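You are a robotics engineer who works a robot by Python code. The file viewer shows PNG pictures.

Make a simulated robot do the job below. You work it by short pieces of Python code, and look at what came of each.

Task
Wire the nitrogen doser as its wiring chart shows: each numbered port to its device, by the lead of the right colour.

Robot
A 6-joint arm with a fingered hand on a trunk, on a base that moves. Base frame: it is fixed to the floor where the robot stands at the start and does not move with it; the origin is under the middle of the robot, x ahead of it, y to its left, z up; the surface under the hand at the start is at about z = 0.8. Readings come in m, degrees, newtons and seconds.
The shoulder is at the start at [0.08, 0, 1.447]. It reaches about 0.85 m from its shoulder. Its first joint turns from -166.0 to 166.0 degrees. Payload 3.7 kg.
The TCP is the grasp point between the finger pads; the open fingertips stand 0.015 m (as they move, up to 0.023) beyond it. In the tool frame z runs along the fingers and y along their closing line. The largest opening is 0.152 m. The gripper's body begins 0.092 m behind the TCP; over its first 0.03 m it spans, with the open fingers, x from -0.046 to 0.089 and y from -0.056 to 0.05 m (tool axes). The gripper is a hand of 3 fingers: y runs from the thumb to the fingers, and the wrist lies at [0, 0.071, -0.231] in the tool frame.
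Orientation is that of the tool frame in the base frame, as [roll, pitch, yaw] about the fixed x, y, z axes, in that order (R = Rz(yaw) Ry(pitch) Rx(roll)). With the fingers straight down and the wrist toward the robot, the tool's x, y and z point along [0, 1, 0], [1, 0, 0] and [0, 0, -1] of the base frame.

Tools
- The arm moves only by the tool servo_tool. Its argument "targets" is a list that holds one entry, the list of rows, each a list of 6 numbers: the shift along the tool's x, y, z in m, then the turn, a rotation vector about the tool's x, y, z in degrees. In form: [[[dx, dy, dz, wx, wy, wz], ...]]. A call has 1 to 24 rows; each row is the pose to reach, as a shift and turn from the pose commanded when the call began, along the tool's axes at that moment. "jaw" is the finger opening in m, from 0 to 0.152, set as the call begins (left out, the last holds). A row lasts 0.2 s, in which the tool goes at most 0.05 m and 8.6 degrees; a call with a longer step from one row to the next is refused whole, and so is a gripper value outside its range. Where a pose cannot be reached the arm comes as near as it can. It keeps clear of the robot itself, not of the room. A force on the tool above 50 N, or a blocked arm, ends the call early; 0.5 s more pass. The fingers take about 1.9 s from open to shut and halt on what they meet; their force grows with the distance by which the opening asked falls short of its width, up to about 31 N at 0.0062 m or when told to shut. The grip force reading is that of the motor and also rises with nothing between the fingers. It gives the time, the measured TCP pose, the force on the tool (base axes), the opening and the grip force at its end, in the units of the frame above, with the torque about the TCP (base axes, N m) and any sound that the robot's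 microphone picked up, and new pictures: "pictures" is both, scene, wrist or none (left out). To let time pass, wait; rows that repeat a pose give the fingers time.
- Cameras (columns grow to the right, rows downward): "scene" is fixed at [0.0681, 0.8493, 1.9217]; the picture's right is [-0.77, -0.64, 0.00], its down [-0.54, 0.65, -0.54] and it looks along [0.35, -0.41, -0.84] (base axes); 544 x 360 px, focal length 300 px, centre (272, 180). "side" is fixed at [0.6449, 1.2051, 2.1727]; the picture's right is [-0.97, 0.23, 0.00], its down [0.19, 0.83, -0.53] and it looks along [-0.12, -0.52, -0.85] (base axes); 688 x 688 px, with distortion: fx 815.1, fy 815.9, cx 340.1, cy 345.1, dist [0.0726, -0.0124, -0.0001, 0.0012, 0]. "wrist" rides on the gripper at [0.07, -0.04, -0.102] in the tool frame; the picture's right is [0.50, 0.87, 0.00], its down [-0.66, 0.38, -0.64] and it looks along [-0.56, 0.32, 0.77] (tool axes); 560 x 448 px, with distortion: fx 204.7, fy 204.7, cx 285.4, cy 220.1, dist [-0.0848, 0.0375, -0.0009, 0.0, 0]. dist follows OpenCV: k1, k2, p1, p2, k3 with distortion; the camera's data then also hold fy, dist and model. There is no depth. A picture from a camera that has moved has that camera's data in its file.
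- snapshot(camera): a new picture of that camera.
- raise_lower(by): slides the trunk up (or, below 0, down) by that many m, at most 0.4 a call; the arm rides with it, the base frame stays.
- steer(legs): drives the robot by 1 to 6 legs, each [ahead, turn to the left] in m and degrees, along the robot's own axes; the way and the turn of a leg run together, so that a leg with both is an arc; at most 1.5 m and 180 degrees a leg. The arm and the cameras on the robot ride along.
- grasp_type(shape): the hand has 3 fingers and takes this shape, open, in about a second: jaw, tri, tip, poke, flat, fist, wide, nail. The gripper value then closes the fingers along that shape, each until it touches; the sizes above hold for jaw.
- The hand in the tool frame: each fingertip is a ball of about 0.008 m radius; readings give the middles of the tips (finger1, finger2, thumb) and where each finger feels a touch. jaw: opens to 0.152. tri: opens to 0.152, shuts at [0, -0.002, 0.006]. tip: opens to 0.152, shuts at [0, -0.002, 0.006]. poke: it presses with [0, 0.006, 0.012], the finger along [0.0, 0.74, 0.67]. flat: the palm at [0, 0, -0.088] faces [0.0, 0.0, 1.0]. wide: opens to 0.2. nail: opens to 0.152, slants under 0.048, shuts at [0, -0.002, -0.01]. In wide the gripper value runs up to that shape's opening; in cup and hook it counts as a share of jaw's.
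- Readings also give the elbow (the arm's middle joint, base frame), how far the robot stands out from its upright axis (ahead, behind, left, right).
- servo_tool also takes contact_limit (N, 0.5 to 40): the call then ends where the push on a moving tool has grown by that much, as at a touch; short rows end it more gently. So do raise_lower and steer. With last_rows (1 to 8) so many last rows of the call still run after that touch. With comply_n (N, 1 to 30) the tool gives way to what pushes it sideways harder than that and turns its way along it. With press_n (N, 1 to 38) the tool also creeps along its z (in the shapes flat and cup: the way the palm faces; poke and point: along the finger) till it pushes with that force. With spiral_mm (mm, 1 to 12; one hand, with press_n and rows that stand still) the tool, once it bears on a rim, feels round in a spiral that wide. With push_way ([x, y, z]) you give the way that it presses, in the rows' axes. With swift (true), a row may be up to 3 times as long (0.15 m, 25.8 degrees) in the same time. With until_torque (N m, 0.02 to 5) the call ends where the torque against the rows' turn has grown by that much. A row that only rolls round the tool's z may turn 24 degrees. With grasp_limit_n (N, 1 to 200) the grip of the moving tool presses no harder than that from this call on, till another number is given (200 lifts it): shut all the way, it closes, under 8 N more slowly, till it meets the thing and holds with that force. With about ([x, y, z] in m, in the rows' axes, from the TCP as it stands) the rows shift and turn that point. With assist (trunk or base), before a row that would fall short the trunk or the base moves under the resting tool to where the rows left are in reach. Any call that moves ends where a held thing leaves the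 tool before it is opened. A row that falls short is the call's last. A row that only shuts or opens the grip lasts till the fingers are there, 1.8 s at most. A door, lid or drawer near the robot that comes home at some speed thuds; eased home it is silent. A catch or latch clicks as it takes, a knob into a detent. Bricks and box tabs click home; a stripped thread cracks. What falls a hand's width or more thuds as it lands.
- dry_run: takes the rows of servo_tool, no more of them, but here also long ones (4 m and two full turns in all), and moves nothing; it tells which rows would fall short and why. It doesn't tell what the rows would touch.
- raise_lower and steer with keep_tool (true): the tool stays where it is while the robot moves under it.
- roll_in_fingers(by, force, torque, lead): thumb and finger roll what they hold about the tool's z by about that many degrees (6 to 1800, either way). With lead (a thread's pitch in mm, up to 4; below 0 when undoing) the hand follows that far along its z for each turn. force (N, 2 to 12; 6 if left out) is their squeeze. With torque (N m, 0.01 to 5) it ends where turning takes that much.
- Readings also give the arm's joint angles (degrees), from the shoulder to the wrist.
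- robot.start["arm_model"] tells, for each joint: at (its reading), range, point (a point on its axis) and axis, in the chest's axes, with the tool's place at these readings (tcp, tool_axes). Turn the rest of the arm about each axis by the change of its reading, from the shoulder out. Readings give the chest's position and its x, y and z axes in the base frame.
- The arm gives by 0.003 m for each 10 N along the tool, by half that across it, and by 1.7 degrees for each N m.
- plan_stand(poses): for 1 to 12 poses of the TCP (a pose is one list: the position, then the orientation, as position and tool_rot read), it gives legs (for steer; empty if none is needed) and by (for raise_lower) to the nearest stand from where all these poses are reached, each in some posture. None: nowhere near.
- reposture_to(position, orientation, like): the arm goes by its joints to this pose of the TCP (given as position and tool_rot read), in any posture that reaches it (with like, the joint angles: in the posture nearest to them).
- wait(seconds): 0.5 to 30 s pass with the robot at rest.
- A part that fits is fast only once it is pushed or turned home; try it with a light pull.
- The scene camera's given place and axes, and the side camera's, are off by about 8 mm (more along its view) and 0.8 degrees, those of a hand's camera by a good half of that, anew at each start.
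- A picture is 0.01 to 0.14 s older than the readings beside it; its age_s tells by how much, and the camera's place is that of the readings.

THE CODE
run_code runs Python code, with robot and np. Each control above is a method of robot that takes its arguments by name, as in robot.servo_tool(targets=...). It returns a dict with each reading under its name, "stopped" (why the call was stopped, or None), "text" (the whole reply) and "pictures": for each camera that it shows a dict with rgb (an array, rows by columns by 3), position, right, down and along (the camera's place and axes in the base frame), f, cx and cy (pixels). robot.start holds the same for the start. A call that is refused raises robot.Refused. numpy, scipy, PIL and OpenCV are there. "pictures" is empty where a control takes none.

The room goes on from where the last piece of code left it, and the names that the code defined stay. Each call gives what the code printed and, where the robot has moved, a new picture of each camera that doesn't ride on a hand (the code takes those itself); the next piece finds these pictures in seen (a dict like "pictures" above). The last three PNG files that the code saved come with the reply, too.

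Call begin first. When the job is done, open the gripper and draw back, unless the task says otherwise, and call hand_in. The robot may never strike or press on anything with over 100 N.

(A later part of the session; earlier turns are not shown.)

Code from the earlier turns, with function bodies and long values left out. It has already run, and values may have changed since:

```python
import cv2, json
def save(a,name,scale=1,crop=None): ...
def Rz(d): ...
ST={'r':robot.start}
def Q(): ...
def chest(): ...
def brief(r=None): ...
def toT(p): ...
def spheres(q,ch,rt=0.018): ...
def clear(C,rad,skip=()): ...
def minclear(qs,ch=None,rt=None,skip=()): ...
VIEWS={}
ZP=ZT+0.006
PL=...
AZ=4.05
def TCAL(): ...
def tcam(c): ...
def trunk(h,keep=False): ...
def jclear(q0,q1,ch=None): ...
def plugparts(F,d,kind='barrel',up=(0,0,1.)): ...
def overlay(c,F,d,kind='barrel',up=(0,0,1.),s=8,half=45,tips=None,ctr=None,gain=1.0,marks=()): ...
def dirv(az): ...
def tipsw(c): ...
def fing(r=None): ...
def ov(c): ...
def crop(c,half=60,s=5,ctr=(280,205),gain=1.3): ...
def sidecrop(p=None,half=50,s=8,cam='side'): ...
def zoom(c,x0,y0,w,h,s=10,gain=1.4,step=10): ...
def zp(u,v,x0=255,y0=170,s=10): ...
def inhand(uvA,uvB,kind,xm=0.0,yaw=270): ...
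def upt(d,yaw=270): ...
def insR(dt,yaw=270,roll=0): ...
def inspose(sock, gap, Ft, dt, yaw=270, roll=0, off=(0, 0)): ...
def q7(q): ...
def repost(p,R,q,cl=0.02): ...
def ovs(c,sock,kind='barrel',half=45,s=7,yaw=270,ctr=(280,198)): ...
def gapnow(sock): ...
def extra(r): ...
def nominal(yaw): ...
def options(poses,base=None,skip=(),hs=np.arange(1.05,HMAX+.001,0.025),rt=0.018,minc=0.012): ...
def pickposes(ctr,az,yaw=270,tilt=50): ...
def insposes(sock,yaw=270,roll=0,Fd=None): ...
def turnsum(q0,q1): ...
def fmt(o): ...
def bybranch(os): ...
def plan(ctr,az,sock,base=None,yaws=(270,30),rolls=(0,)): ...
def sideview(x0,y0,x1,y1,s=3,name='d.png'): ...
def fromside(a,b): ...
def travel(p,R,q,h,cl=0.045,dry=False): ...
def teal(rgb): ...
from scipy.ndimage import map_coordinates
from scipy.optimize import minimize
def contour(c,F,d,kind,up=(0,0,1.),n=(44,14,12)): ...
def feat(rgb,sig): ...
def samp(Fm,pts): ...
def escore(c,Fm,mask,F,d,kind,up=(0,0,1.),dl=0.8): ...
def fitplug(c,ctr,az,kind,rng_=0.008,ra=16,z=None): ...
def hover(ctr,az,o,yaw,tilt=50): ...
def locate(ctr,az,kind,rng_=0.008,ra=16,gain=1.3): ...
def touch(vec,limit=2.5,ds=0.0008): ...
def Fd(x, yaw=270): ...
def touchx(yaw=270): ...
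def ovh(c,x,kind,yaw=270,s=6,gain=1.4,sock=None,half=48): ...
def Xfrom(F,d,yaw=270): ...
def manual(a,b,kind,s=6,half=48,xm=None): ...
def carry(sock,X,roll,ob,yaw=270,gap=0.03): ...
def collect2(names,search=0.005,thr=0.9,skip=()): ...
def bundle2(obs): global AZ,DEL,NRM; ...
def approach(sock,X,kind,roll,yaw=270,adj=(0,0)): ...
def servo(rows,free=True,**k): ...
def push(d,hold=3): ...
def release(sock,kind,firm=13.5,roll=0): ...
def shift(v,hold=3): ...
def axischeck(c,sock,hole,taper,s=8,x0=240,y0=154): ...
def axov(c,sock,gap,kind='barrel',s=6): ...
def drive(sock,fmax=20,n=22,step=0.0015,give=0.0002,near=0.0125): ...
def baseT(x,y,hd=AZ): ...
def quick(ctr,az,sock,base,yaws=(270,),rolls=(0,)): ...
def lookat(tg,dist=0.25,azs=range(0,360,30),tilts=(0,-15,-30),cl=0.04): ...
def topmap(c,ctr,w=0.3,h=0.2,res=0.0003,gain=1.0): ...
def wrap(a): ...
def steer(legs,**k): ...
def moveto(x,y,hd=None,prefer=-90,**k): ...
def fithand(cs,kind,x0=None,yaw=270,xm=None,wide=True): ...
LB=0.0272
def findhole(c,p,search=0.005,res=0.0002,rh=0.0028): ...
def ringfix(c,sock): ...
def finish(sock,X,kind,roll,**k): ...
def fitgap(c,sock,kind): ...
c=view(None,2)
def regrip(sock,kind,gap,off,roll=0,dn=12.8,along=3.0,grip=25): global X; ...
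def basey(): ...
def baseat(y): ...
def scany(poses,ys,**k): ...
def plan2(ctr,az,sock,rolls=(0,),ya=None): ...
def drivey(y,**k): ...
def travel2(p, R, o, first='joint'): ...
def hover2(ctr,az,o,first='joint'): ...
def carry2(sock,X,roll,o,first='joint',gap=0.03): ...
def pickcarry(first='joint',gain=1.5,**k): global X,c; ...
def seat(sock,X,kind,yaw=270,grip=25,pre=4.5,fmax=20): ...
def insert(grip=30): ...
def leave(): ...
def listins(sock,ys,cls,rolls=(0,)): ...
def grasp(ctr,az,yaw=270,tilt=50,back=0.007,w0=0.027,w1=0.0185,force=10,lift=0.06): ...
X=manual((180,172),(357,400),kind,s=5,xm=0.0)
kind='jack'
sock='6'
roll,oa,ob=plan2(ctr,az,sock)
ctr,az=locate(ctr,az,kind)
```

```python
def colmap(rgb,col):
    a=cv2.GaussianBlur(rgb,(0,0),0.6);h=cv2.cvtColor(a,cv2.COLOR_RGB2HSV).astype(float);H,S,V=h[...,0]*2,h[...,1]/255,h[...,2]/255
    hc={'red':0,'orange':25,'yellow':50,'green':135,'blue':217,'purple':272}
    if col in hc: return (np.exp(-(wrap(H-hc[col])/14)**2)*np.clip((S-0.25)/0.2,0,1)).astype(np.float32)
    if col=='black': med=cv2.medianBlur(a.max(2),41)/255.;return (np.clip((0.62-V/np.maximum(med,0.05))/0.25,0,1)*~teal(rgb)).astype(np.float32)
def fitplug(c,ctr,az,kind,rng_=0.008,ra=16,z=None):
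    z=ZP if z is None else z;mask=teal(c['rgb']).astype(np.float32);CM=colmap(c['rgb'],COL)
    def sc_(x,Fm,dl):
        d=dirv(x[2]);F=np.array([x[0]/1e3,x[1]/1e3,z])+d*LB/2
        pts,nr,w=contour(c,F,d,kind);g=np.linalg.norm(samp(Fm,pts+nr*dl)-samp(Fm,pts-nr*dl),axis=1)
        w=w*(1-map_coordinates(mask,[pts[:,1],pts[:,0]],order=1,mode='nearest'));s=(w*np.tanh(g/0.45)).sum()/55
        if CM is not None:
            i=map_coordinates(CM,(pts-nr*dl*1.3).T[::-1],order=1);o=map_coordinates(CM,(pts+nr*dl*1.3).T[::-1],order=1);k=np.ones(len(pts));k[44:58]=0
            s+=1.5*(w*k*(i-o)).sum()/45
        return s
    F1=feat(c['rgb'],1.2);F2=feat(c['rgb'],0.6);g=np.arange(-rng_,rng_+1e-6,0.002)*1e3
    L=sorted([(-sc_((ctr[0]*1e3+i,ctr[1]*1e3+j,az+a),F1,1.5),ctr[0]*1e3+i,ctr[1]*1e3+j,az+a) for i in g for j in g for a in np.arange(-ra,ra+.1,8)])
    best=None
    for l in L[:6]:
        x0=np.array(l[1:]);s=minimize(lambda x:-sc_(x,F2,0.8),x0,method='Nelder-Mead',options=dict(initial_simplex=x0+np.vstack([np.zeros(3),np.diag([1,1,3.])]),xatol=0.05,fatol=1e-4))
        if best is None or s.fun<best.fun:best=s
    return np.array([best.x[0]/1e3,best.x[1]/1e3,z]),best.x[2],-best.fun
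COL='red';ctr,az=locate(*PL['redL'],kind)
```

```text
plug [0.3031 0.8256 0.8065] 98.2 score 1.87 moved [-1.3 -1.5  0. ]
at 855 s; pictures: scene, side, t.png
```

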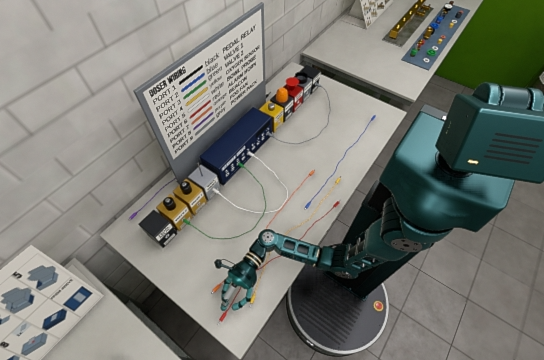

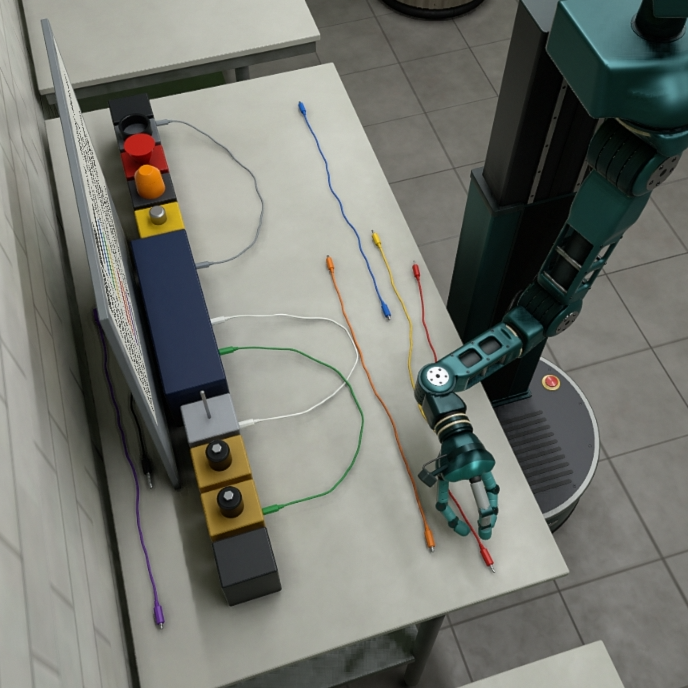

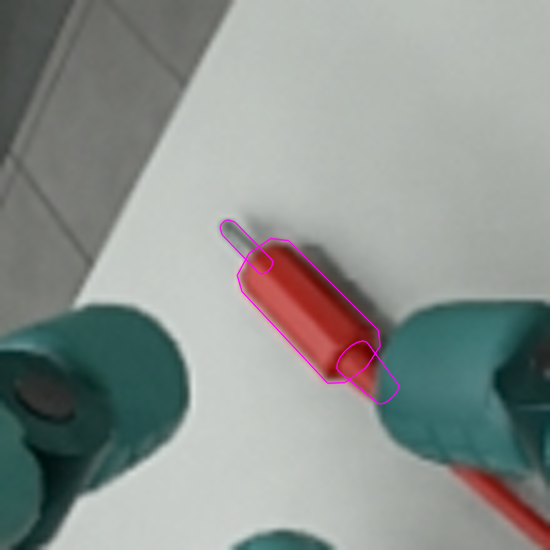

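```python
def fithand(cs,kind,x0=None,yaw=270,xm=None,wide=True):
    cs=cs if isinstance(cs,list) else [cs];cc=TCAL()
    mask=np.max([teal(c['rgb']) for c in cs],0).astype(np.float32);F1=[feat(c['rgb'],1.0) for c in cs];F2=[feat(c['rgb'],0.6) for c in cs]
    CM=[colmap(c['rgb'],COL) for c in cs];CM=None if CM[0] is None or COL=='black' else np.min(CM,0)
    xm=touchx(yaw) if xm is None else xm;xm=0 if xm is None else xm*0.7
    x0=np.array([xm,3,14,47,2.]) if x0 is None else np.array(x0,float)
    def sc_(x,Fs,dl):
        F,d=Fd(x,yaw);pts,nr,w=contour(cc,F,d,kind,upt(d,yaw),n=(44,22,16))
        g=np.mean([np.sqrt(np.tanh(np.linalg.norm(samp(Fm,pts+nr*dl)-samp(Fm,pts-nr*dl),axis=1)/0.4)+1e-3) for Fm in Fs],0)**2
        w=w*(1-map_coordinates(mask,[pts[:,1],pts[:,0]],order=1,mode='nearest'));s=(w*(g-0.15)).sum()/25
        if CM is not None:
            i=map_coordinates(CM,(pts-nr*1.1).T[::-1],order=1);o=map_coordinates(CM,(pts+nr*1.1).T[::-1],order=1);k=np.ones(len(pts));k[44:66]=0
            s+=(w*k*(i-o)).sum()/40
        return s-0.02*((x[0]-xm)/0.5)**2-0.02*((x[4]-2)/1.0)**2-0.01*((x[2]-14.3)/1.2)**2
    ga=np.arange(-4,4.1,1.33) if wide else np.array([-1.,0,1]);gd=np.arange(-2,2.1,1.) if wide else np.array([-1.,0,1]);gt=np.arange(-9,9.1,3) if wide else np.array([-3.,0,3])
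    L=sorted([(-sc_(x0+[0,a,b,t,0],F1,1.2),a,b,t) for a in ga for b in gd for t in gt]);best=None
    for l in L[:4]:
        xs=x0+[0,l[1],l[2],l[3],0];s=minimize(lambda x:-sc_(x,F2,0.8),xs,method='Nelder-Mead',options=dict(initial_simplex=xs+np.vstack([np.zeros(5),np.diag([.4,.7,.5,1.5,1.5])]),xatol=0.03,fatol=1e-4))
        if best is None or s.fun<best.fun:best=s
    print('inhand lat,along,down,tilt,yaw',best.x.round(1),'score',round(-best.fun,2),'xm',round(xm,1))
    return best.x
pickcarry(gain=1.8)
```

```text
w 0.0132 gf 10.1 r [12.1 10.2  6.2] z [3.8 4.8 2.4] F [-0.03, 0.06, 0.48] {'touch': [[0.0063, 0.0078, 0.0079], [-0.0042, 0.0064, 0.0079], None]}
touches True 0.8209 True 0.8192 nominal 0.8186 asked 0.007
w 0.0132 gf 9.9 r [12.1 10.2  6.2] z [3.8 4.8 2.4] F [-0.19, 0.01, -0.3] {'touch': [[0.0055, 0.008, 0.0076], [-0.004, 0.0072, 0.0084], None]}
inhand lat,along,down,tilt,yaw [ 0.5  2.8 15.5 47.7  2.3] score 1.09 xm 0.5
base T [0.053 0.26 ] 94.1
w 0.0133 gf 10.2 r [12.1 10.2  6.2] z [3.8 4.8 2.4] F [-0.5, -0.5, -0.1] {'touch': [[0.005, 0.0079, 0.0075], [-0.0045, 0.0075, 0.0084], None]}
w 0.0133 gf 9.9 r [12.1 10.2  6.2] z [3.8 4.8 2.4] F [-0.11, -0.06, -0.14] {'touch': [[0.0063, 0.0084, 0.008], [-0.0043, 0.0068, 0.0085], None]}
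p [0.64, 0.2337, 0.8655] rot [-132.2, -0.4, -83.4] F [0.6, 0.3, -0.5] w 0.0133 gf 9.9 q [113.0, 22.0, 90.0, 48.0, -35.0, 136.0] ch [0.034, 0.263, 1.2, 94.077] stop None
ring off [ 0.5 -0.2] 0.95
inhand lat,along,down,tilt,yaw [ 0.7  2.5 14.6 48.5  2.1] score 1.06 xm 0.7
at 894 s; pictures: scene, side, t.png
```

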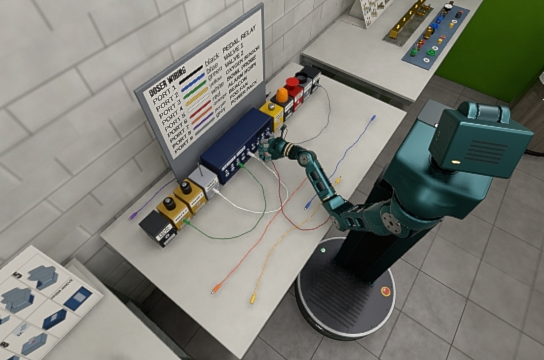

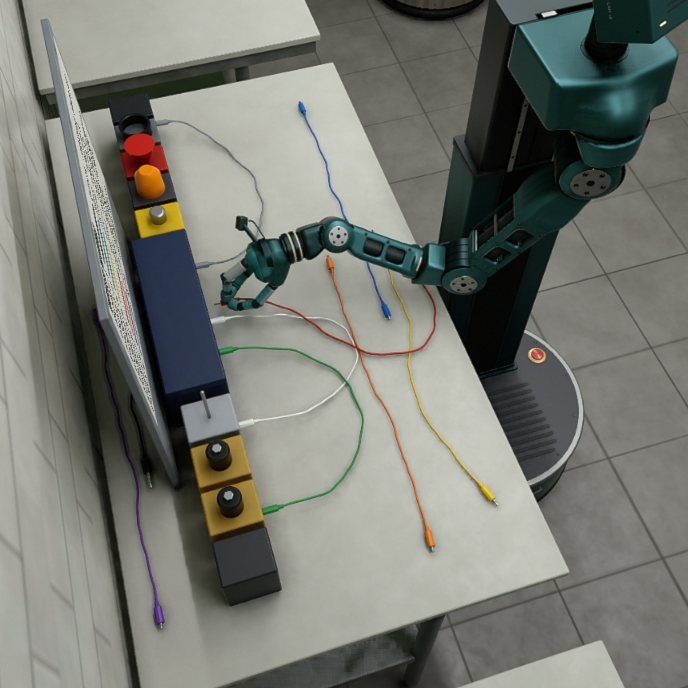

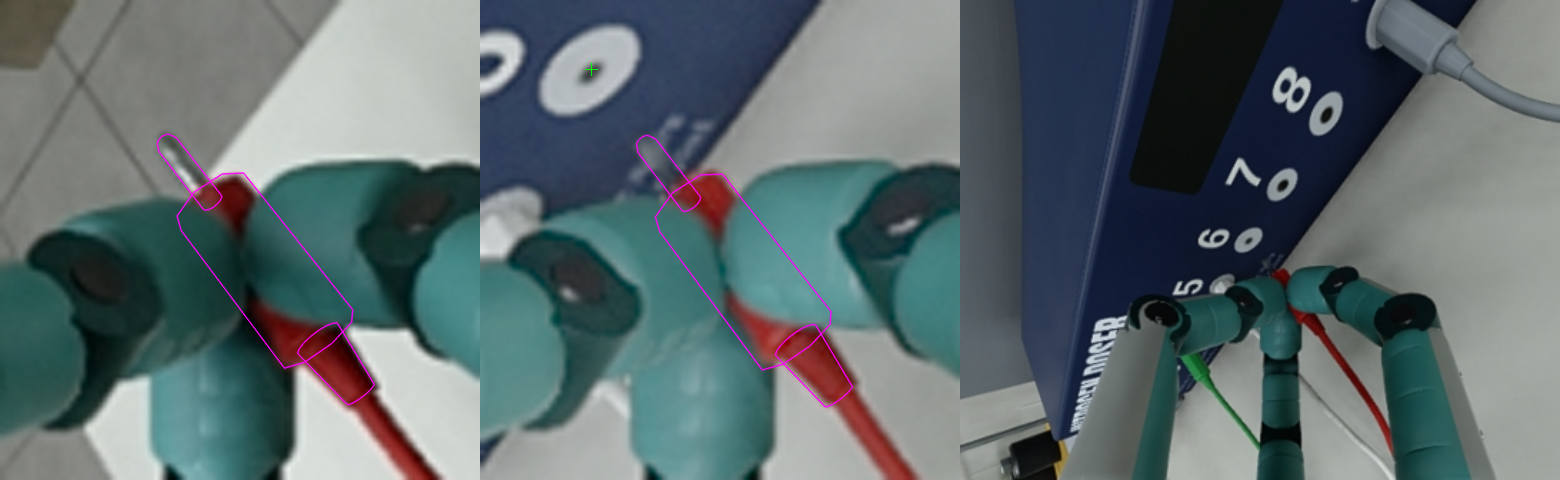

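```python
ok=insert(grip=28)
```

```text
ring off [0.2 0.2] 0.95
stopped True pin depth mm 4.1
w 0.0133 gf 9.6 r [12.1 10.2  6.2] z [3.8 4.8 2.4] F [-0.71, 0.2, -0.39] {'touch': [[0.0064, 0.0086, 0.0088], [-0.0039, 0.0069, 0.0066], None]}
31.0:0.3(0.1,-0.1) 30.5:3.2(0.3,-0.1) 30.9:3.6(0.5,0.1) 30.8:4.1(0.0,0.2) 28.8:3.1(-0.1,-0.2) 28.4:3.1(0.2,0.1) 26.2:4.0(-0.2,-0.2) 25.9:4.8(0.1,-0.1) depth 7.5 25.9:3.5(-0.2,-0.7) eased 26.2:1.2(-0.0,0.7) lowered 26.0:1.7(0.2,1.8)
w 0.0116 gf 28.1 r [12.9 10.9  0.9] z [ 4.3  4.2 -1.7] F [-1.59, -0.67, 0.76] {'touch': [[0.006, 0.0092, 0.0115], [-0.0048, 0.0065, 0.0105], None]}
  >> ['heard: snap']
25.6:3.5(-0.5,0.2) 25.4:6.7(0.6,-0.0) 26.4:8.9(0.2,0.5) 23.7:9.8(-0.1,0.1) 23.9:12.5(-0.7,0.3) 20.0:9.2(-0.1,-0.1) snap 18.9:8.9(-0.5,-0.0) 18.7:11.2(-0.5,-0.1)
w 0.0116 gf 28.4 r [11.7 11.1  0.9] z [ 4.4  4.9 -1.7] F [-11.11, -1.28, -0.07] {'touch': [[0.0048, 0.0083, 0.0099], [-0.0048, 0.0053, 0.008], None]}
SNAP
18.6:12.3 18.5:13.8 unloaded [-1.3  0.1  0.1] back 5 [1.3 0.4 1.4]
w 0.0161 gf 0.0 r [16.2 16.1 16.5] z [6.1 6.2 6.7] F [0.38, -0.51, 0.26] {}
at 951 s; pictures: scene, side, f.png
```

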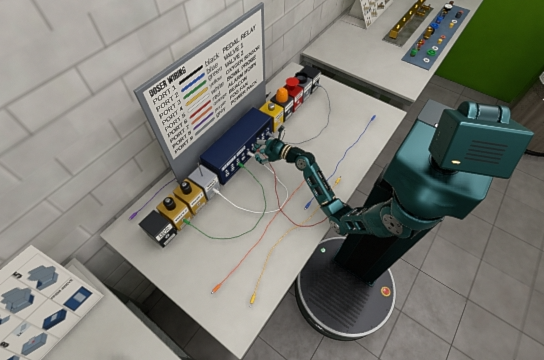

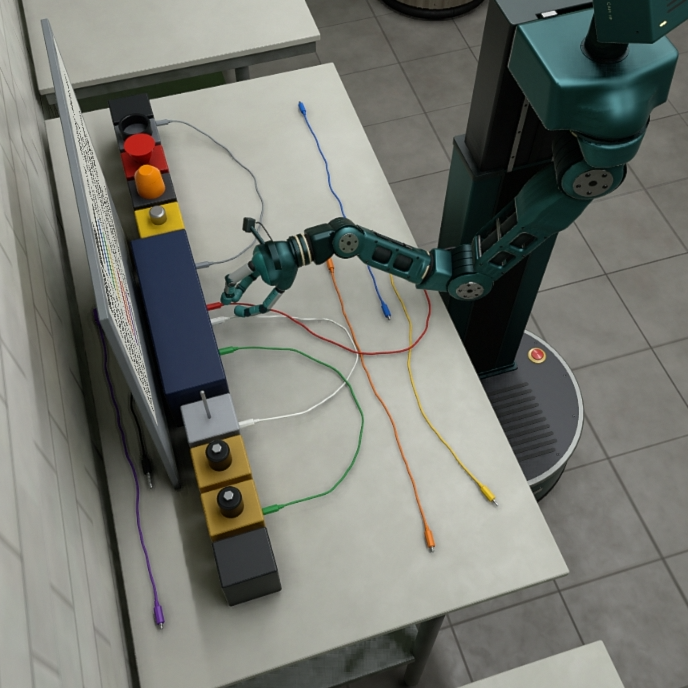

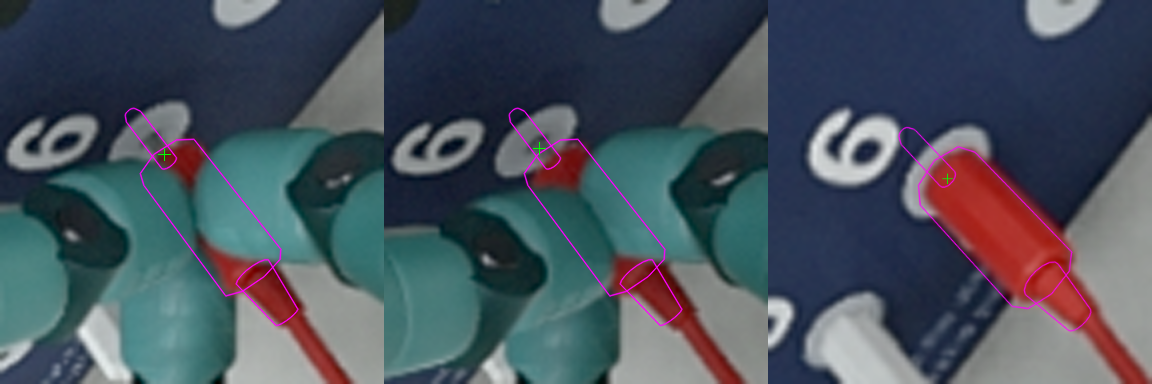

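```python
leave();trunk(1.42)
sideview(340,215,470,365,5)
```

```text
at 956 s; pictures: scene, side, d.png
```

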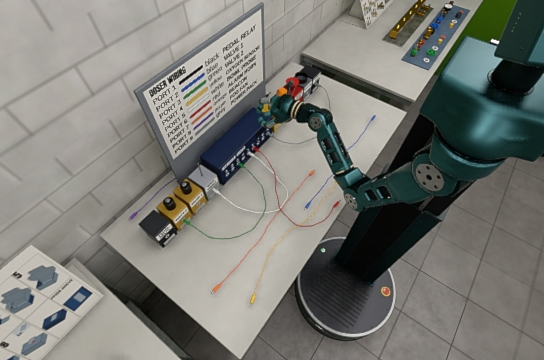

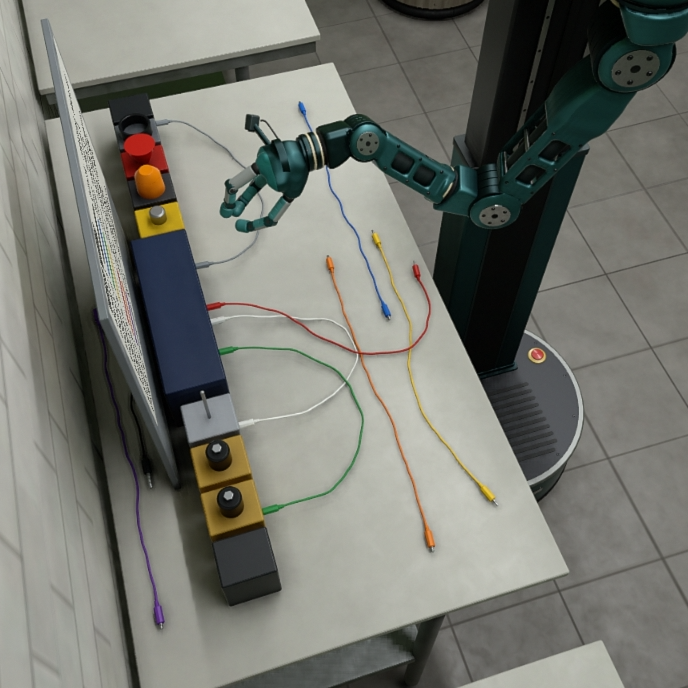

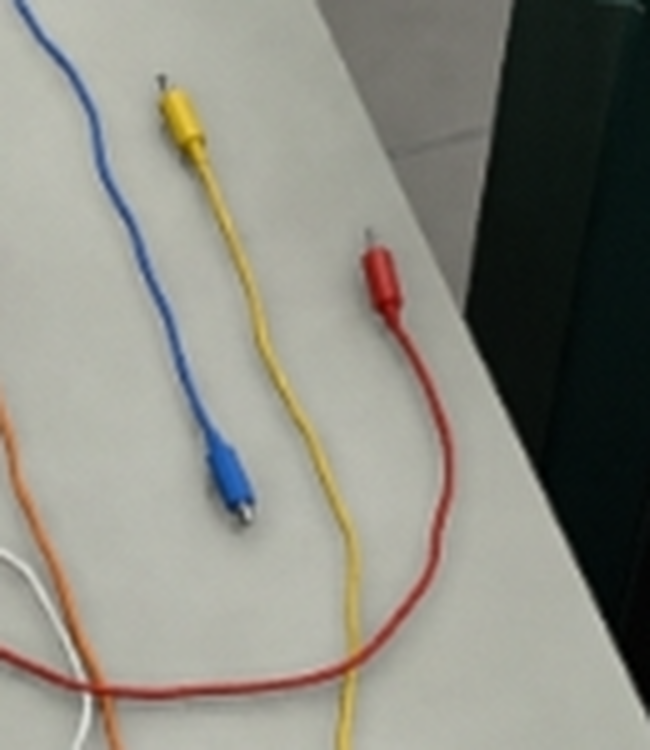

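```python
_spheres=spheres
def spheres(q,ch,rt=0.018):
    ST['ch']=ch;return _spheres(q,ch,rt)
_clear=clear
def clear(C,rad,skip=()):
    out=_clear(C,rad,skip);ch=ST['ch'];L=(C-np.array([ch[0],ch[1],0]))@Rz(ch[3])
    d=np.maximum(np.array([-0.2,-0.125,0])-L,L-np.array([-0.068,0.125,2.0]));out['column']=(np.linalg.norm(np.maximum(d,0),axis=1)+np.minimum(d.max(1),0)-rad).min()+0.01
    return out
ctr,az=fromside((381,277),(369,232));ctr=np.array([0.2497,0.2135,ZP]);az=-94;kind='jack';sock='horn';print(minclear(Q()))
for x in (0.053,0.0,-0.05):
  for y in (0.4,0.45,0.5,0.55,0.6):
    os=options(pickposes(ctr,az),baseT(x,y,AZ+90),hs=np.arange(1.15,1.46,0.05))
    if os: print(x,y,fmt(os[0]))
```

```text
(0.0503, 'column')
0.053 0.5 h=1.350 m=41 cl=0.016 q=[116, -4, 96, -89, -72, -93]
0.0 0.4 h=1.200 m=21 cl=0.052 q=[94, 6, 119, -92, -93, -125]
0.0 0.45 h=1.350 m=30 cl=0.054 q=[103, 2, 90, -90, -85, -92]
0.0 0.5 h=1.350 m=39 cl=0.031 q=[112, 5, 87, -90, -76, -92]
0.0 0.55 h=1.200 m=37 cl=0.012 q=[119, 12, 110, -78, -72, -124]
-0.05 0.4 h=1.200 m=21 cl=0.054 q=[93, 13, 109, -93, -94, -122]
-0.05 0.45 h=1.350 m=28 cl=0.054 q=[101, 11, 79, -90, -87, -90]
-0.05 0.5 h=1.300 m=36 cl=0.042 q=[109, 12, 87, -88, -79, -100]
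-0.05 0.55 h=1.250 m=42 cl=0.023 q=[116, 17, 92, -84, -73, -110]
at 956 s; pictures: none, as the robot has not moved
```

```python
XT=0.0
def drivey(y,**k):
    for i in range(2):
        d=(y-basey())/toT(dirv(chest()[3]))[1]
        if abs(d)<0.015: break
        xe=toT([*chest()[:2],0])[0]-XT;he=wrap(chest()[3]-AZ-90)
        turn=float(np.clip(-he+np.sign(d)*np.degrees(xe/0.5),-2,2)) if abs(d)>0.1 else 0
        r=steer([[d,turn]],**k)
        if r['stopped']: raise RuntimeError('steer stopped')
    c=chest();print('base T',toT([c[0],c[1],0])[:2].round(3),round(c[3],1))
steer([[0,10],[0.3,0],[0,-10]]);drivey(0.45)
COL='red';roll,oa,ob=plan2(ctr,az,sock,ya=basey())
hover2(ctr,az,oa);brief()
ctr,az=locate(ctr,az,kind)
```

```text
base T [-0.001  0.448] 94.0
19 roll 0 | y=0.45 h=1.350 m=30 cl=0.054 q=[103, 2, 90, -90, -85, -92] | y=-0.11 h=1.200 m=14 cl=0.043 q=[111, 24, 95, -144, 38, -31] | turn 115
13 roll 0 | y=0.45 h=1.350 m=30 cl=0.054 q=[103, 2, 90, -90, -85, -92] | y=-0.41 h=1.200 m=14 cl=0.066 q=[69, 24, 95, -36, -38, -149] | turn 102
p [0.2505, 0.2564, 0.8485] rot [-129.7, -0.2, 176.2] F [0.9, 1.0, 0.3] w 0.0289 gf 0.0 q [103.0, 3.0, 80.0, -91.0, -84.0, -82.0] ch [-0.032, 0.448, 1.35, 93.968] stop None
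plug [0.2485 0.2127 0.8065] -94.2 score 1.9 moved [-1.2 -0.8  0. ]
at 969 s; pictures: scene, side, t.png
```

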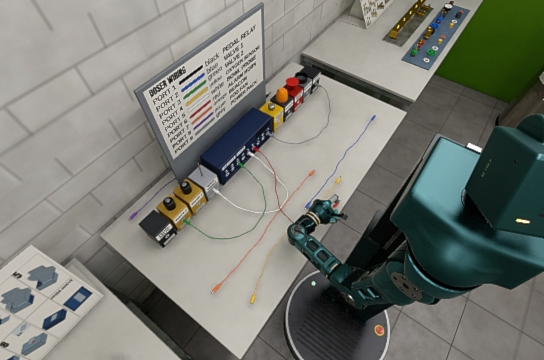

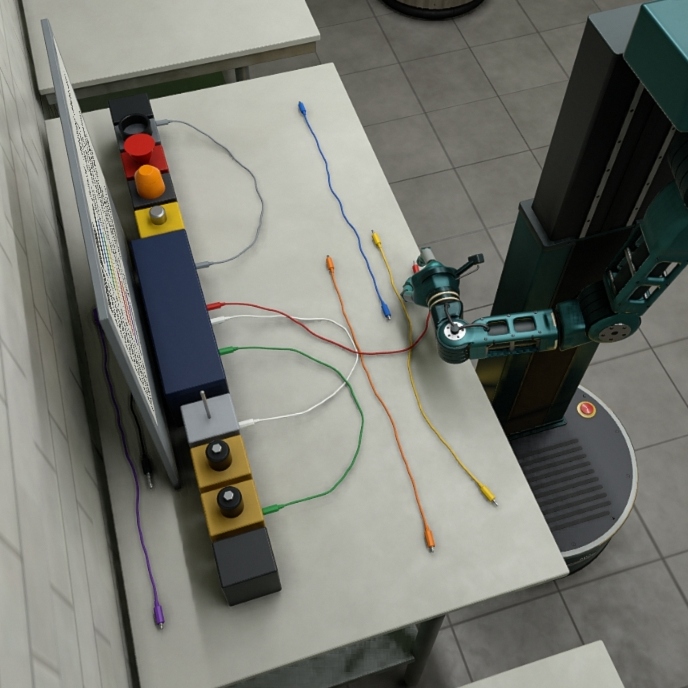

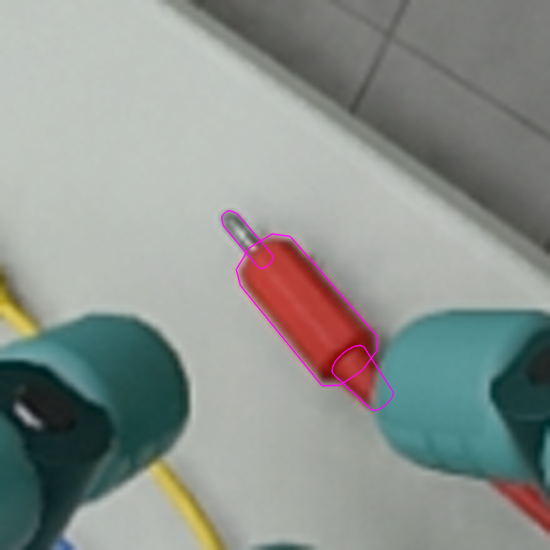

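```python
pickcarry(gain=1.5)
```

```text
w 0.0112 gf 10.1 r [11.8 12.1  4.4] z [5.6 4.7 0.7] F [0.01, -0.06, 0.04] {'touch': [[0.0045, 0.0077, 0.0061], [-0.0049, 0.0066, 0.0051], None]}
touches True 0.8209 True 0.8203 nominal 0.8186 asked 0.007
w 0.0112 gf 10.2 r [11.8 12.1  4.4] z [5.6 4.7 0.7] F [0.08, 0.09, -0.02] {'touch': [[0.0051, 0.0073, 0.0061], [-0.0047, 0.0071, 0.0057], None]}
inhand lat,along,down,tilt,yaw [ 0.1  3.  15.3 43.4  1.9] score 1.1 xm 0.1
Traceback (most recent call last):
  File "code73", line 5, in pickcarry
    c=carry2(sock,X,roll,ob,first);brief();ringfix(c,sock)
  File "code71", line 46, in carry2
    F,d=Fd(X);ps=insposes(sock,270,roll,(F,d));travel2(*ps[0],o,first);fing()
                                               ~~~~~~~^^^^^^^^^^^^^^^^
  File "code71", line 38, in travel2
    travel(p+sh+[0,0,0.02],R,q,o['h']+0.02);drivey(o['y']);go([(p+[0,0,0.02],R)]);trunk(o['h']);return
    ~~~~~~^^^^^^^^^^^^^^^^^^^^^^^^^^^^^^^^^
  File "code39", line 6, in travel
    else: raise RuntimeError(f'no clear way {mc}')
          ^^^^^^^^^^^^^^^^^^^^^^^^^^^^^^^^^^^^^^^^
RuntimeError: no clear way (0.0425, 'column')
at 988 s; pictures: scene, side
```

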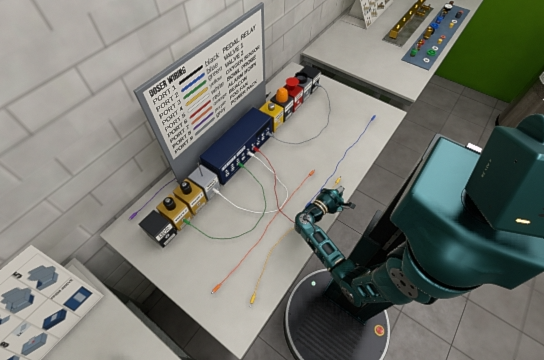

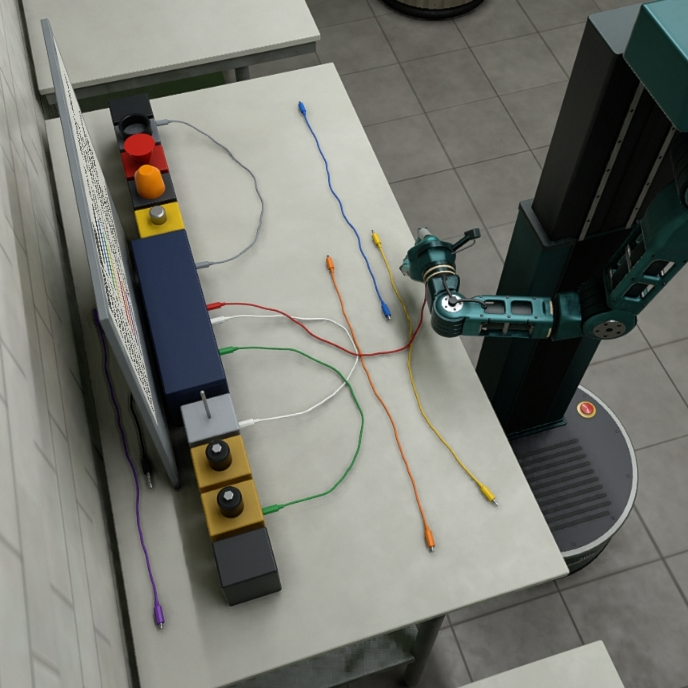

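```python
def clear(C,rad,skip=()):
    out=_clear(C,rad,skip);ch=ST['ch'];L=(C-np.array([ch[0],ch[1],0]))@Rz(ch[3])
    d=np.maximum(np.array([-0.2,-0.125,0])-L,L-np.array([-0.068,0.125,2.0]));out['column']=(np.linalg.norm(np.maximum(d,0),axis=1)+np.minimum(d.max(1),0)-rad).min()+0.02
    return out
def carryfit(first='joint',gain=1.5):
    global X,c
    c1=VIEWS['inhand'];im0=ovh(c1,X,kind,gain=1.2,s=5)
    c=carry2(sock,X,roll,ob,first);brief();ringfix(c,sock)
    X=fithand([c1,c],kind,X,wide=False)
    save(np.hstack([im0,ovh(c,X,kind,sock=sock,gain=gain,s=5),cv2.resize(c['rgb'][:336,60:480],(600,480))]),'t.png')
carryfit()
```

```text
base T [-0.004 -0.11 ] 93.4
w 0.0112 gf 10.5 r [11.8 11.6  4.4] z [5.6 5.6 0.7] F [0.0, -0.6, 0.1] {'touch': [[0.0054, 0.0071, 0.0054], [-0.0056, 0.0071, 0.0063], None]}
w 0.0112 gf 9.6 r [11.8 11.6  4.4] z [5.6 5.6 0.7] F [-0.3, -0.21, 0.07] {'touch': [[0.0055, 0.0067, 0.0051], [-0.0052, 0.0076, 0.0063], None]}
p [0.6668, -0.1353, 0.8658] rot [-136.4, 0.5, -84.3] F [0.9, -0.5, -0.4] w 0.0112 gf 9.6 q [109.0, 33.0, 75.0, -138.0, 32.0, -39.0] ch [0.003, -0.111, 1.2, 93.377] stop None
ring off [ 0.8 -0.7] 0.94
inhand lat,along,down,tilt,yaw [ 0.   2.9 14.9 44.1  1.6] score 1.15 xm 0.1
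at 1003 s; pictures: scene, side, t.png
```

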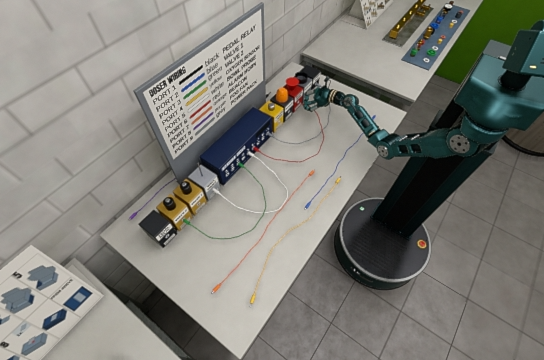

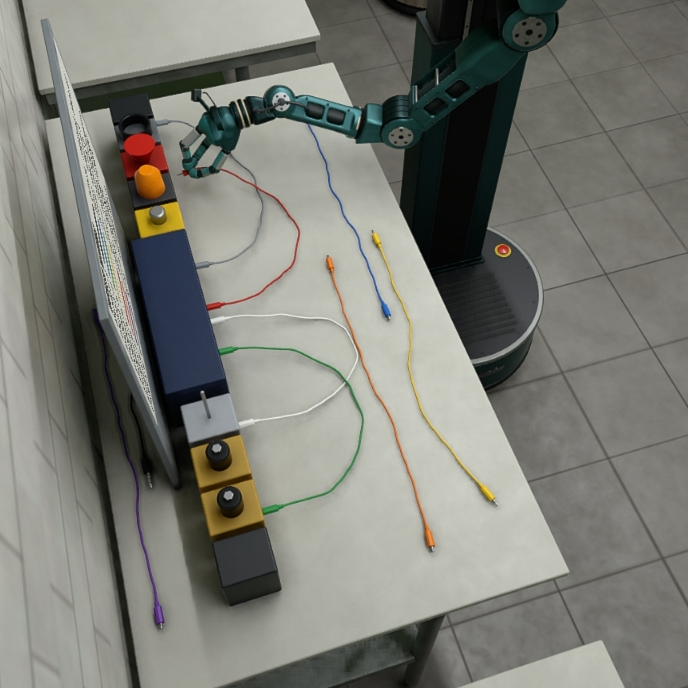

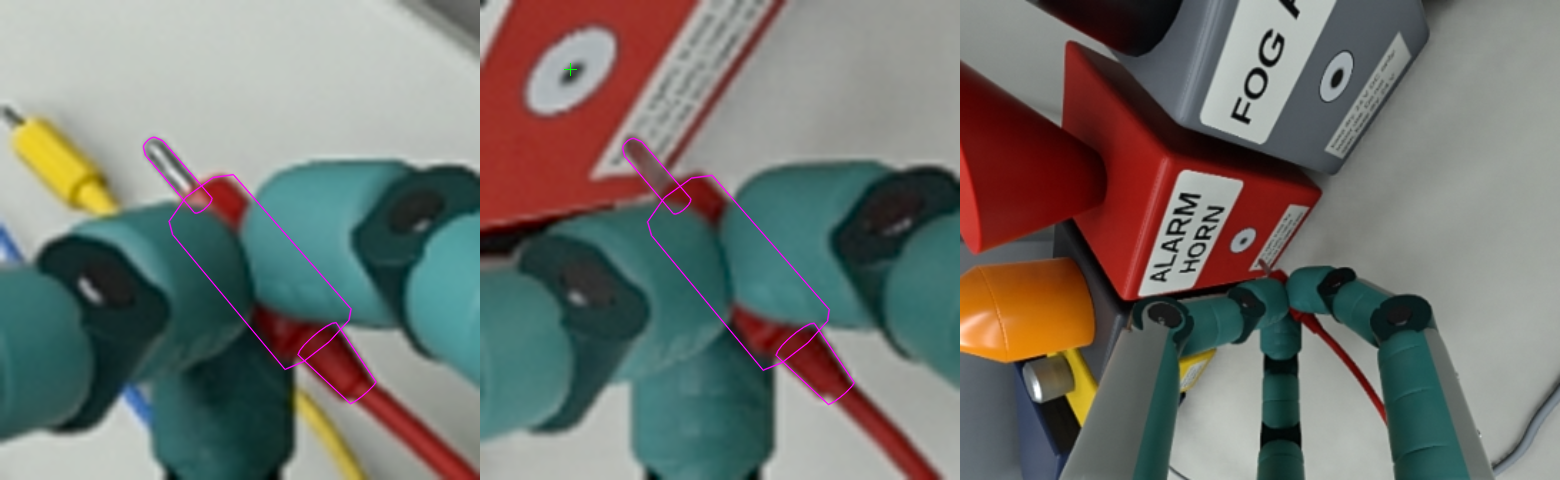

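```python
ok=insert(grip=28)
```

```text
ring off [0.5 0.7] 0.94
stopped True pin depth mm 2.6
w 0.0112 gf 9.7 r [11.8 11.6  4.4] z [5.6 5.6 0.7] F [-1.01, 0.01, 0.17] {'touch': [[0.0049, 0.0071, 0.0062], [-0.005, 0.0071, 0.0058], None]}
31.2:2.6(-0.4,0.1) 31.2:2.7(0.6,0.4) 31.8:4.2(-0.2,0.4) 29.1:3.6(-0.1,0.3) 28.6:3.9(0.5,0.5) 28.5:4.7(0.1,0.9) depth 6.3 27.1:2.4(-0.0,0.9) eased 26.6:1.0(-0.0,0.0) lowered 27.7:0.6(-0.4,0.5)
w 0.0114 gf 27.4 r [11.5 11.7  0.8] z [ 4.4  4.9 -2.6] F [-0.79, -0.07, 0.25] {'touch': [[0.0057, 0.008, 0.0103], [-0.005, 0.0084, 0.0118], None]}
  >> ['heard: snap']
27.4:3.8(0.9,-0.4) 26.4:7.0(0.3,-1.2) 25.4:6.5(0.6,-0.2) 25.2:8.1(-0.0,-0.2) 23.0:10.5(0.3,0.1) 22.8:11.8(0.1,0.1) 21.7:9.7(0.8,0.2) 19.3:9.9(1.4,0.6) snap 19.3:9.8(0.9,-0.2) 19.2:12.2(0.7,0.2)
w 0.0114 gf 28.1 r [11.5 11.9  0.8] z [ 4.4  4.  -2.6] F [-12.23, -0.15, 0.22] {'touch': [[0.0049, 0.0073, 0.0083], [-0.0054, 0.006, 0.0074], None]}
SNAP
18.9:15.5 unloaded [-1.4  0.5 -0.2] back 6 [1.6 1.3 2.1]
w 0.0167 gf 0.0 r [14.9 15.9 16.9] z [6.3 6.9 6.8] F [-0.19, 0.04, -0.5] {}
at 1053 s; pictures: scene, side, f.png
```

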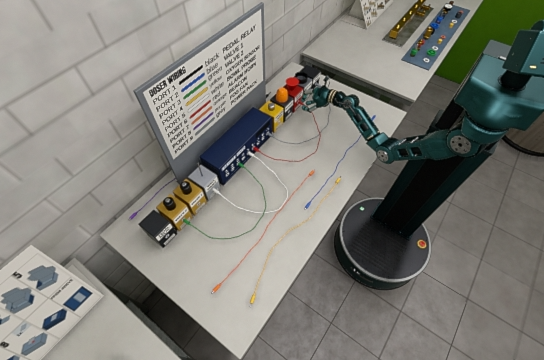

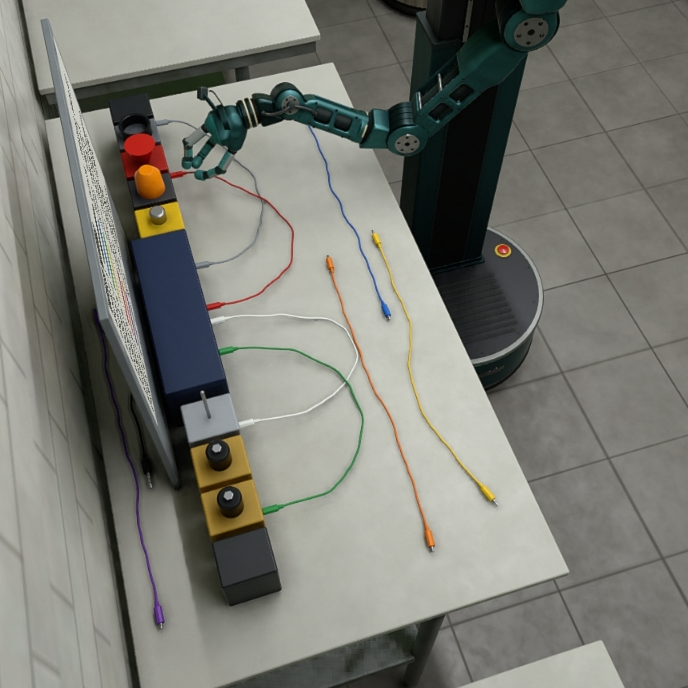

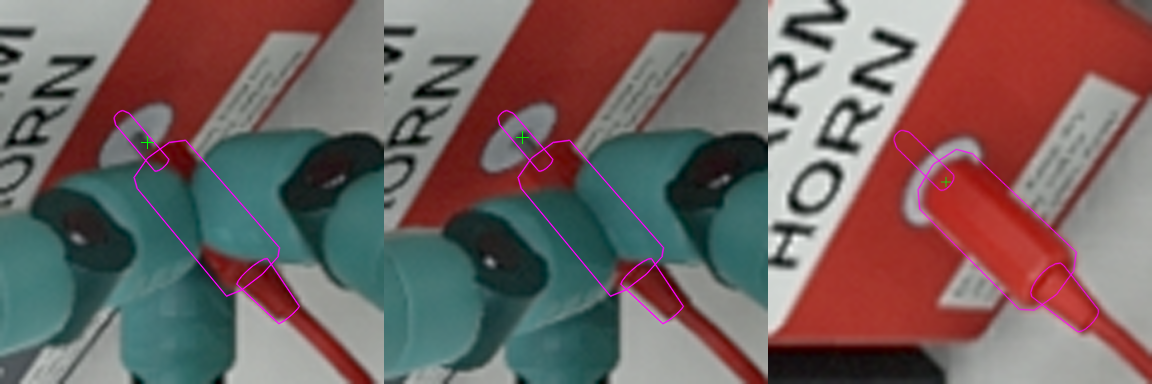

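```python
COL='orange';ST['sv']=(0,0,1);ctr,az=fromside((429,538),(432.3,550.5));az=92;kind='barrel';sock='7';print(ctr)
roll,oa,ob=plan2(ctr,az,sock)
leave();hover2(ctr,az,oa);brief()
ctr,az=locate(ctr,az,kind)
```

```text
[0.3902 0.7748 0.8065]
39 roll 0 | y=0.27 h=1.200 m=43 cl=0.054 q=[72, 29, 83, 83, -72, 113] | y=0.27 h=1.150 m=22 cl=0.033 q=[116, 30, 97, 38, -46, 150] | turn 89
35 roll 0 | y=0.32 h=1.200 m=37 cl=0.054 q=[78, 27, 87, 85, -78, 114] | y=0.27 h=1.150 m=22 cl=0.033 q=[116, 30, 97, 38, -46, 150] | turn 89
base T [0.001 0.267] 93.3
p [0.3909, 0.7319, 0.8501] rot [-129.9, 0.2, 1.9] F [0.3, -0.2, -0.7] w 0.0296 gf 0.1 q [72.0, 28.0, 76.0, 85.0, -71.0, 104.0] ch [-0.018, 0.264, 1.204, 93.296] stop None
plug [0.3882 0.7741 0.8065] 86.5 score 1.71 moved [-1.9 -0.7  0. ]
at 1068 s; pictures: scene, side, t.png
```

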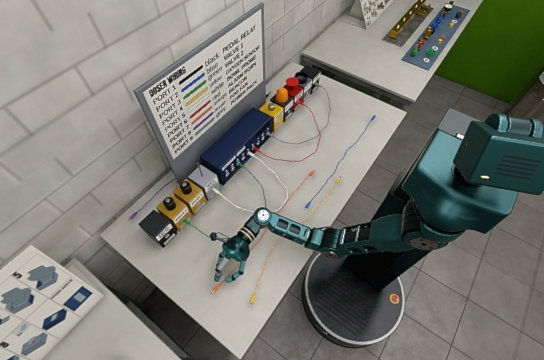

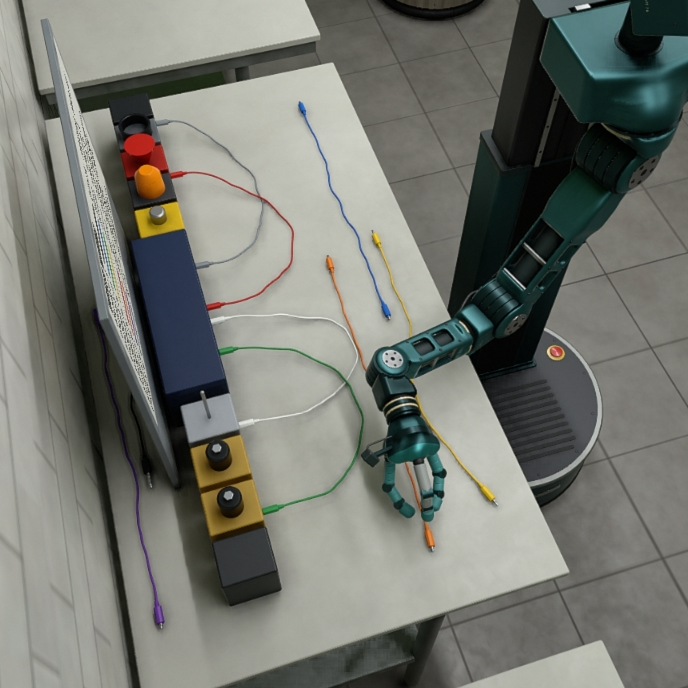

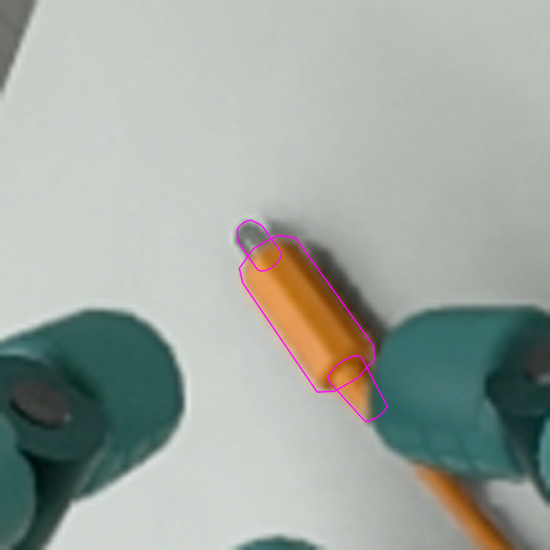

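```python
pickcarry(gain=1.8)
```

```text
w 0.0112 gf 10.1 r [ 9.5 14.1  5.6] z [4.5 5.3 1.8] F [-0.08, -0.19, 0.04] {'touch': [[0.0043, 0.0068, 0.006], [-0.0053, 0.0075, 0.007], None]}
touches True 0.8211 True 0.8211 nominal 0.8186 asked 0.007
w 0.0112 gf 9.5 r [ 9.5 14.1  5.6] z [4.5 5.3 1.8] F [-0.16, 0.1, -0.38] {'touch': [[0.0038, 0.0063, 0.0063], [-0.0058, 0.0081, 0.007], None]}
inhand lat,along,down,tilt,yaw [-0.8  1.9 14.9 41.9  2.8] score 1.18 xm -0.7
Traceback (most recent call last):
  File "code73", line 5, in pickcarry
    c=carry2(sock,X,roll,ob,first);brief();ringfix(c,sock)
  File "code71", line 46, in carry2
    F,d=Fd(X);ps=insposes(sock,270,roll,(F,d));travel2(*ps[0],o,first);fing()
                                               ~~~~~~~^^^^^^^^^^^^^^^^
  File "code71", line 42, in travel2
    travel(p,R,q,o['h'])
    ~~~~~~^^^^^^^^^^^^^^
  File "code39", line 6, in travel
    else: raise RuntimeError(f'no clear way {mc}')
          ^^^^^^^^^^^^^^^^^^^^^^^^^^^^^^^^^^^^^^^^
RuntimeError: no clear way (0.0373, 'column')
at 1083 s; pictures: scene, side
```

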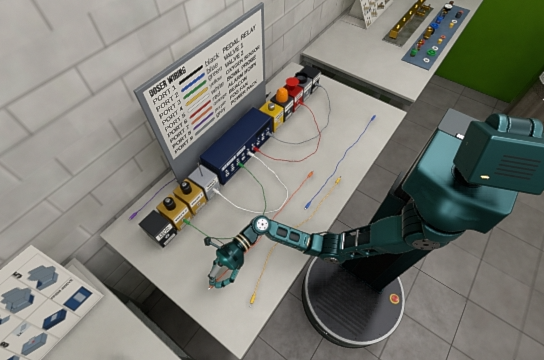

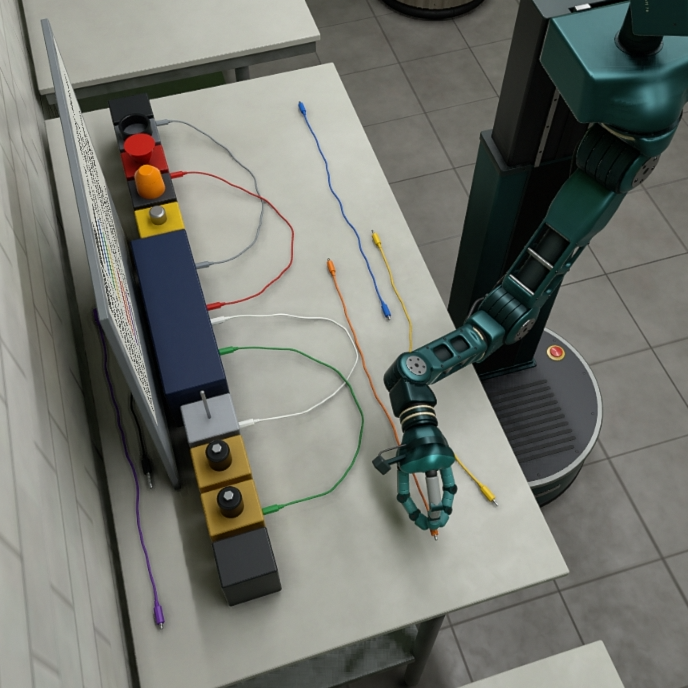

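```python
L=listins(sock,[0.22,0.18,0.1,0.0,-0.05,-0.1],1)
```

```text
0 roll 0 y=0.22 h=1.200 m=14 cl=0.056 q=[110, 24, 96, 36, -38, 150]
1 roll 0 y=0.18 h=1.200 m=12 cl=0.062 q=[105, 22, 99, 27, -37, 157]
2 roll 0 y=0.10 h=1.250 m=-1 cl=0.062 q=[93, 17, 96, 10, -25, 171]
3 roll 0 y=0.00 h=1.200 m=2 cl=0.062 q=[79, 21, 101, 162, 35, 16]
4 roll 0 y=-0.05 h=1.200 m=12 cl=0.062 q=[72, 23, 98, 150, 37, 26]
5 roll 0 y=-0.10 h=1.200 m=15 cl=0.062 q=[65, 26, 93, 139, 38, 35]
at 1083 s; pictures: none, as the robot has not moved
```

```python
ob=L[0]
def scany(poses,ys,**k):
    out=[]
    for y in ys:
        if not -0.42<=y<=0.6: continue
        os=[o for o in options(poses,baseat(y),hs=np.arange(1.15,1.46,0.05),minc=0.046,**k) if max(o['q0'][0],o['q1'][0])<116]
        for o in bybranch(os): o['y']=y;out.append(o)
    return out
carryfit(gain=1.8)
```

```text
base T [-0.     0.219] 93.3
w 0.0112 gf 9.4 r [ 9.5 12.5  5.6] z [4.5 4.2 1.8] F [0.0, 0.5, -0.5] {'touch': [[0.0041, 0.0064, 0.0056], [-0.0061, 0.0085, 0.0067], None]}
w 0.0112 gf 9.9 r [ 9.5 12.5  5.6] z [4.5 4.2 1.8] F [-0.11, -0.25, -0.19] {'touch': [[0.0044, 0.0063, 0.0061], [-0.0068, 0.0076, 0.0068], None]}
p [0.645, 0.198, 0.8624] rot [-138.2, 0.1, -83.2] F [0.2, 0.3, -1.0] w 0.0112 gf 9.9 q [109.0, 34.0, 75.0, 41.0, -35.0, 141.0] ch [-0.015, 0.22, 1.201, 93.296] stop None
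ring off [ 0.6 -0.1] 0.98
inhand lat,along,down,tilt,yaw [-1.   3.1 14.9 43.1  1.7] score 1.02 xm -0.8
at 1093 s; pictures: scene, side, t.png
```

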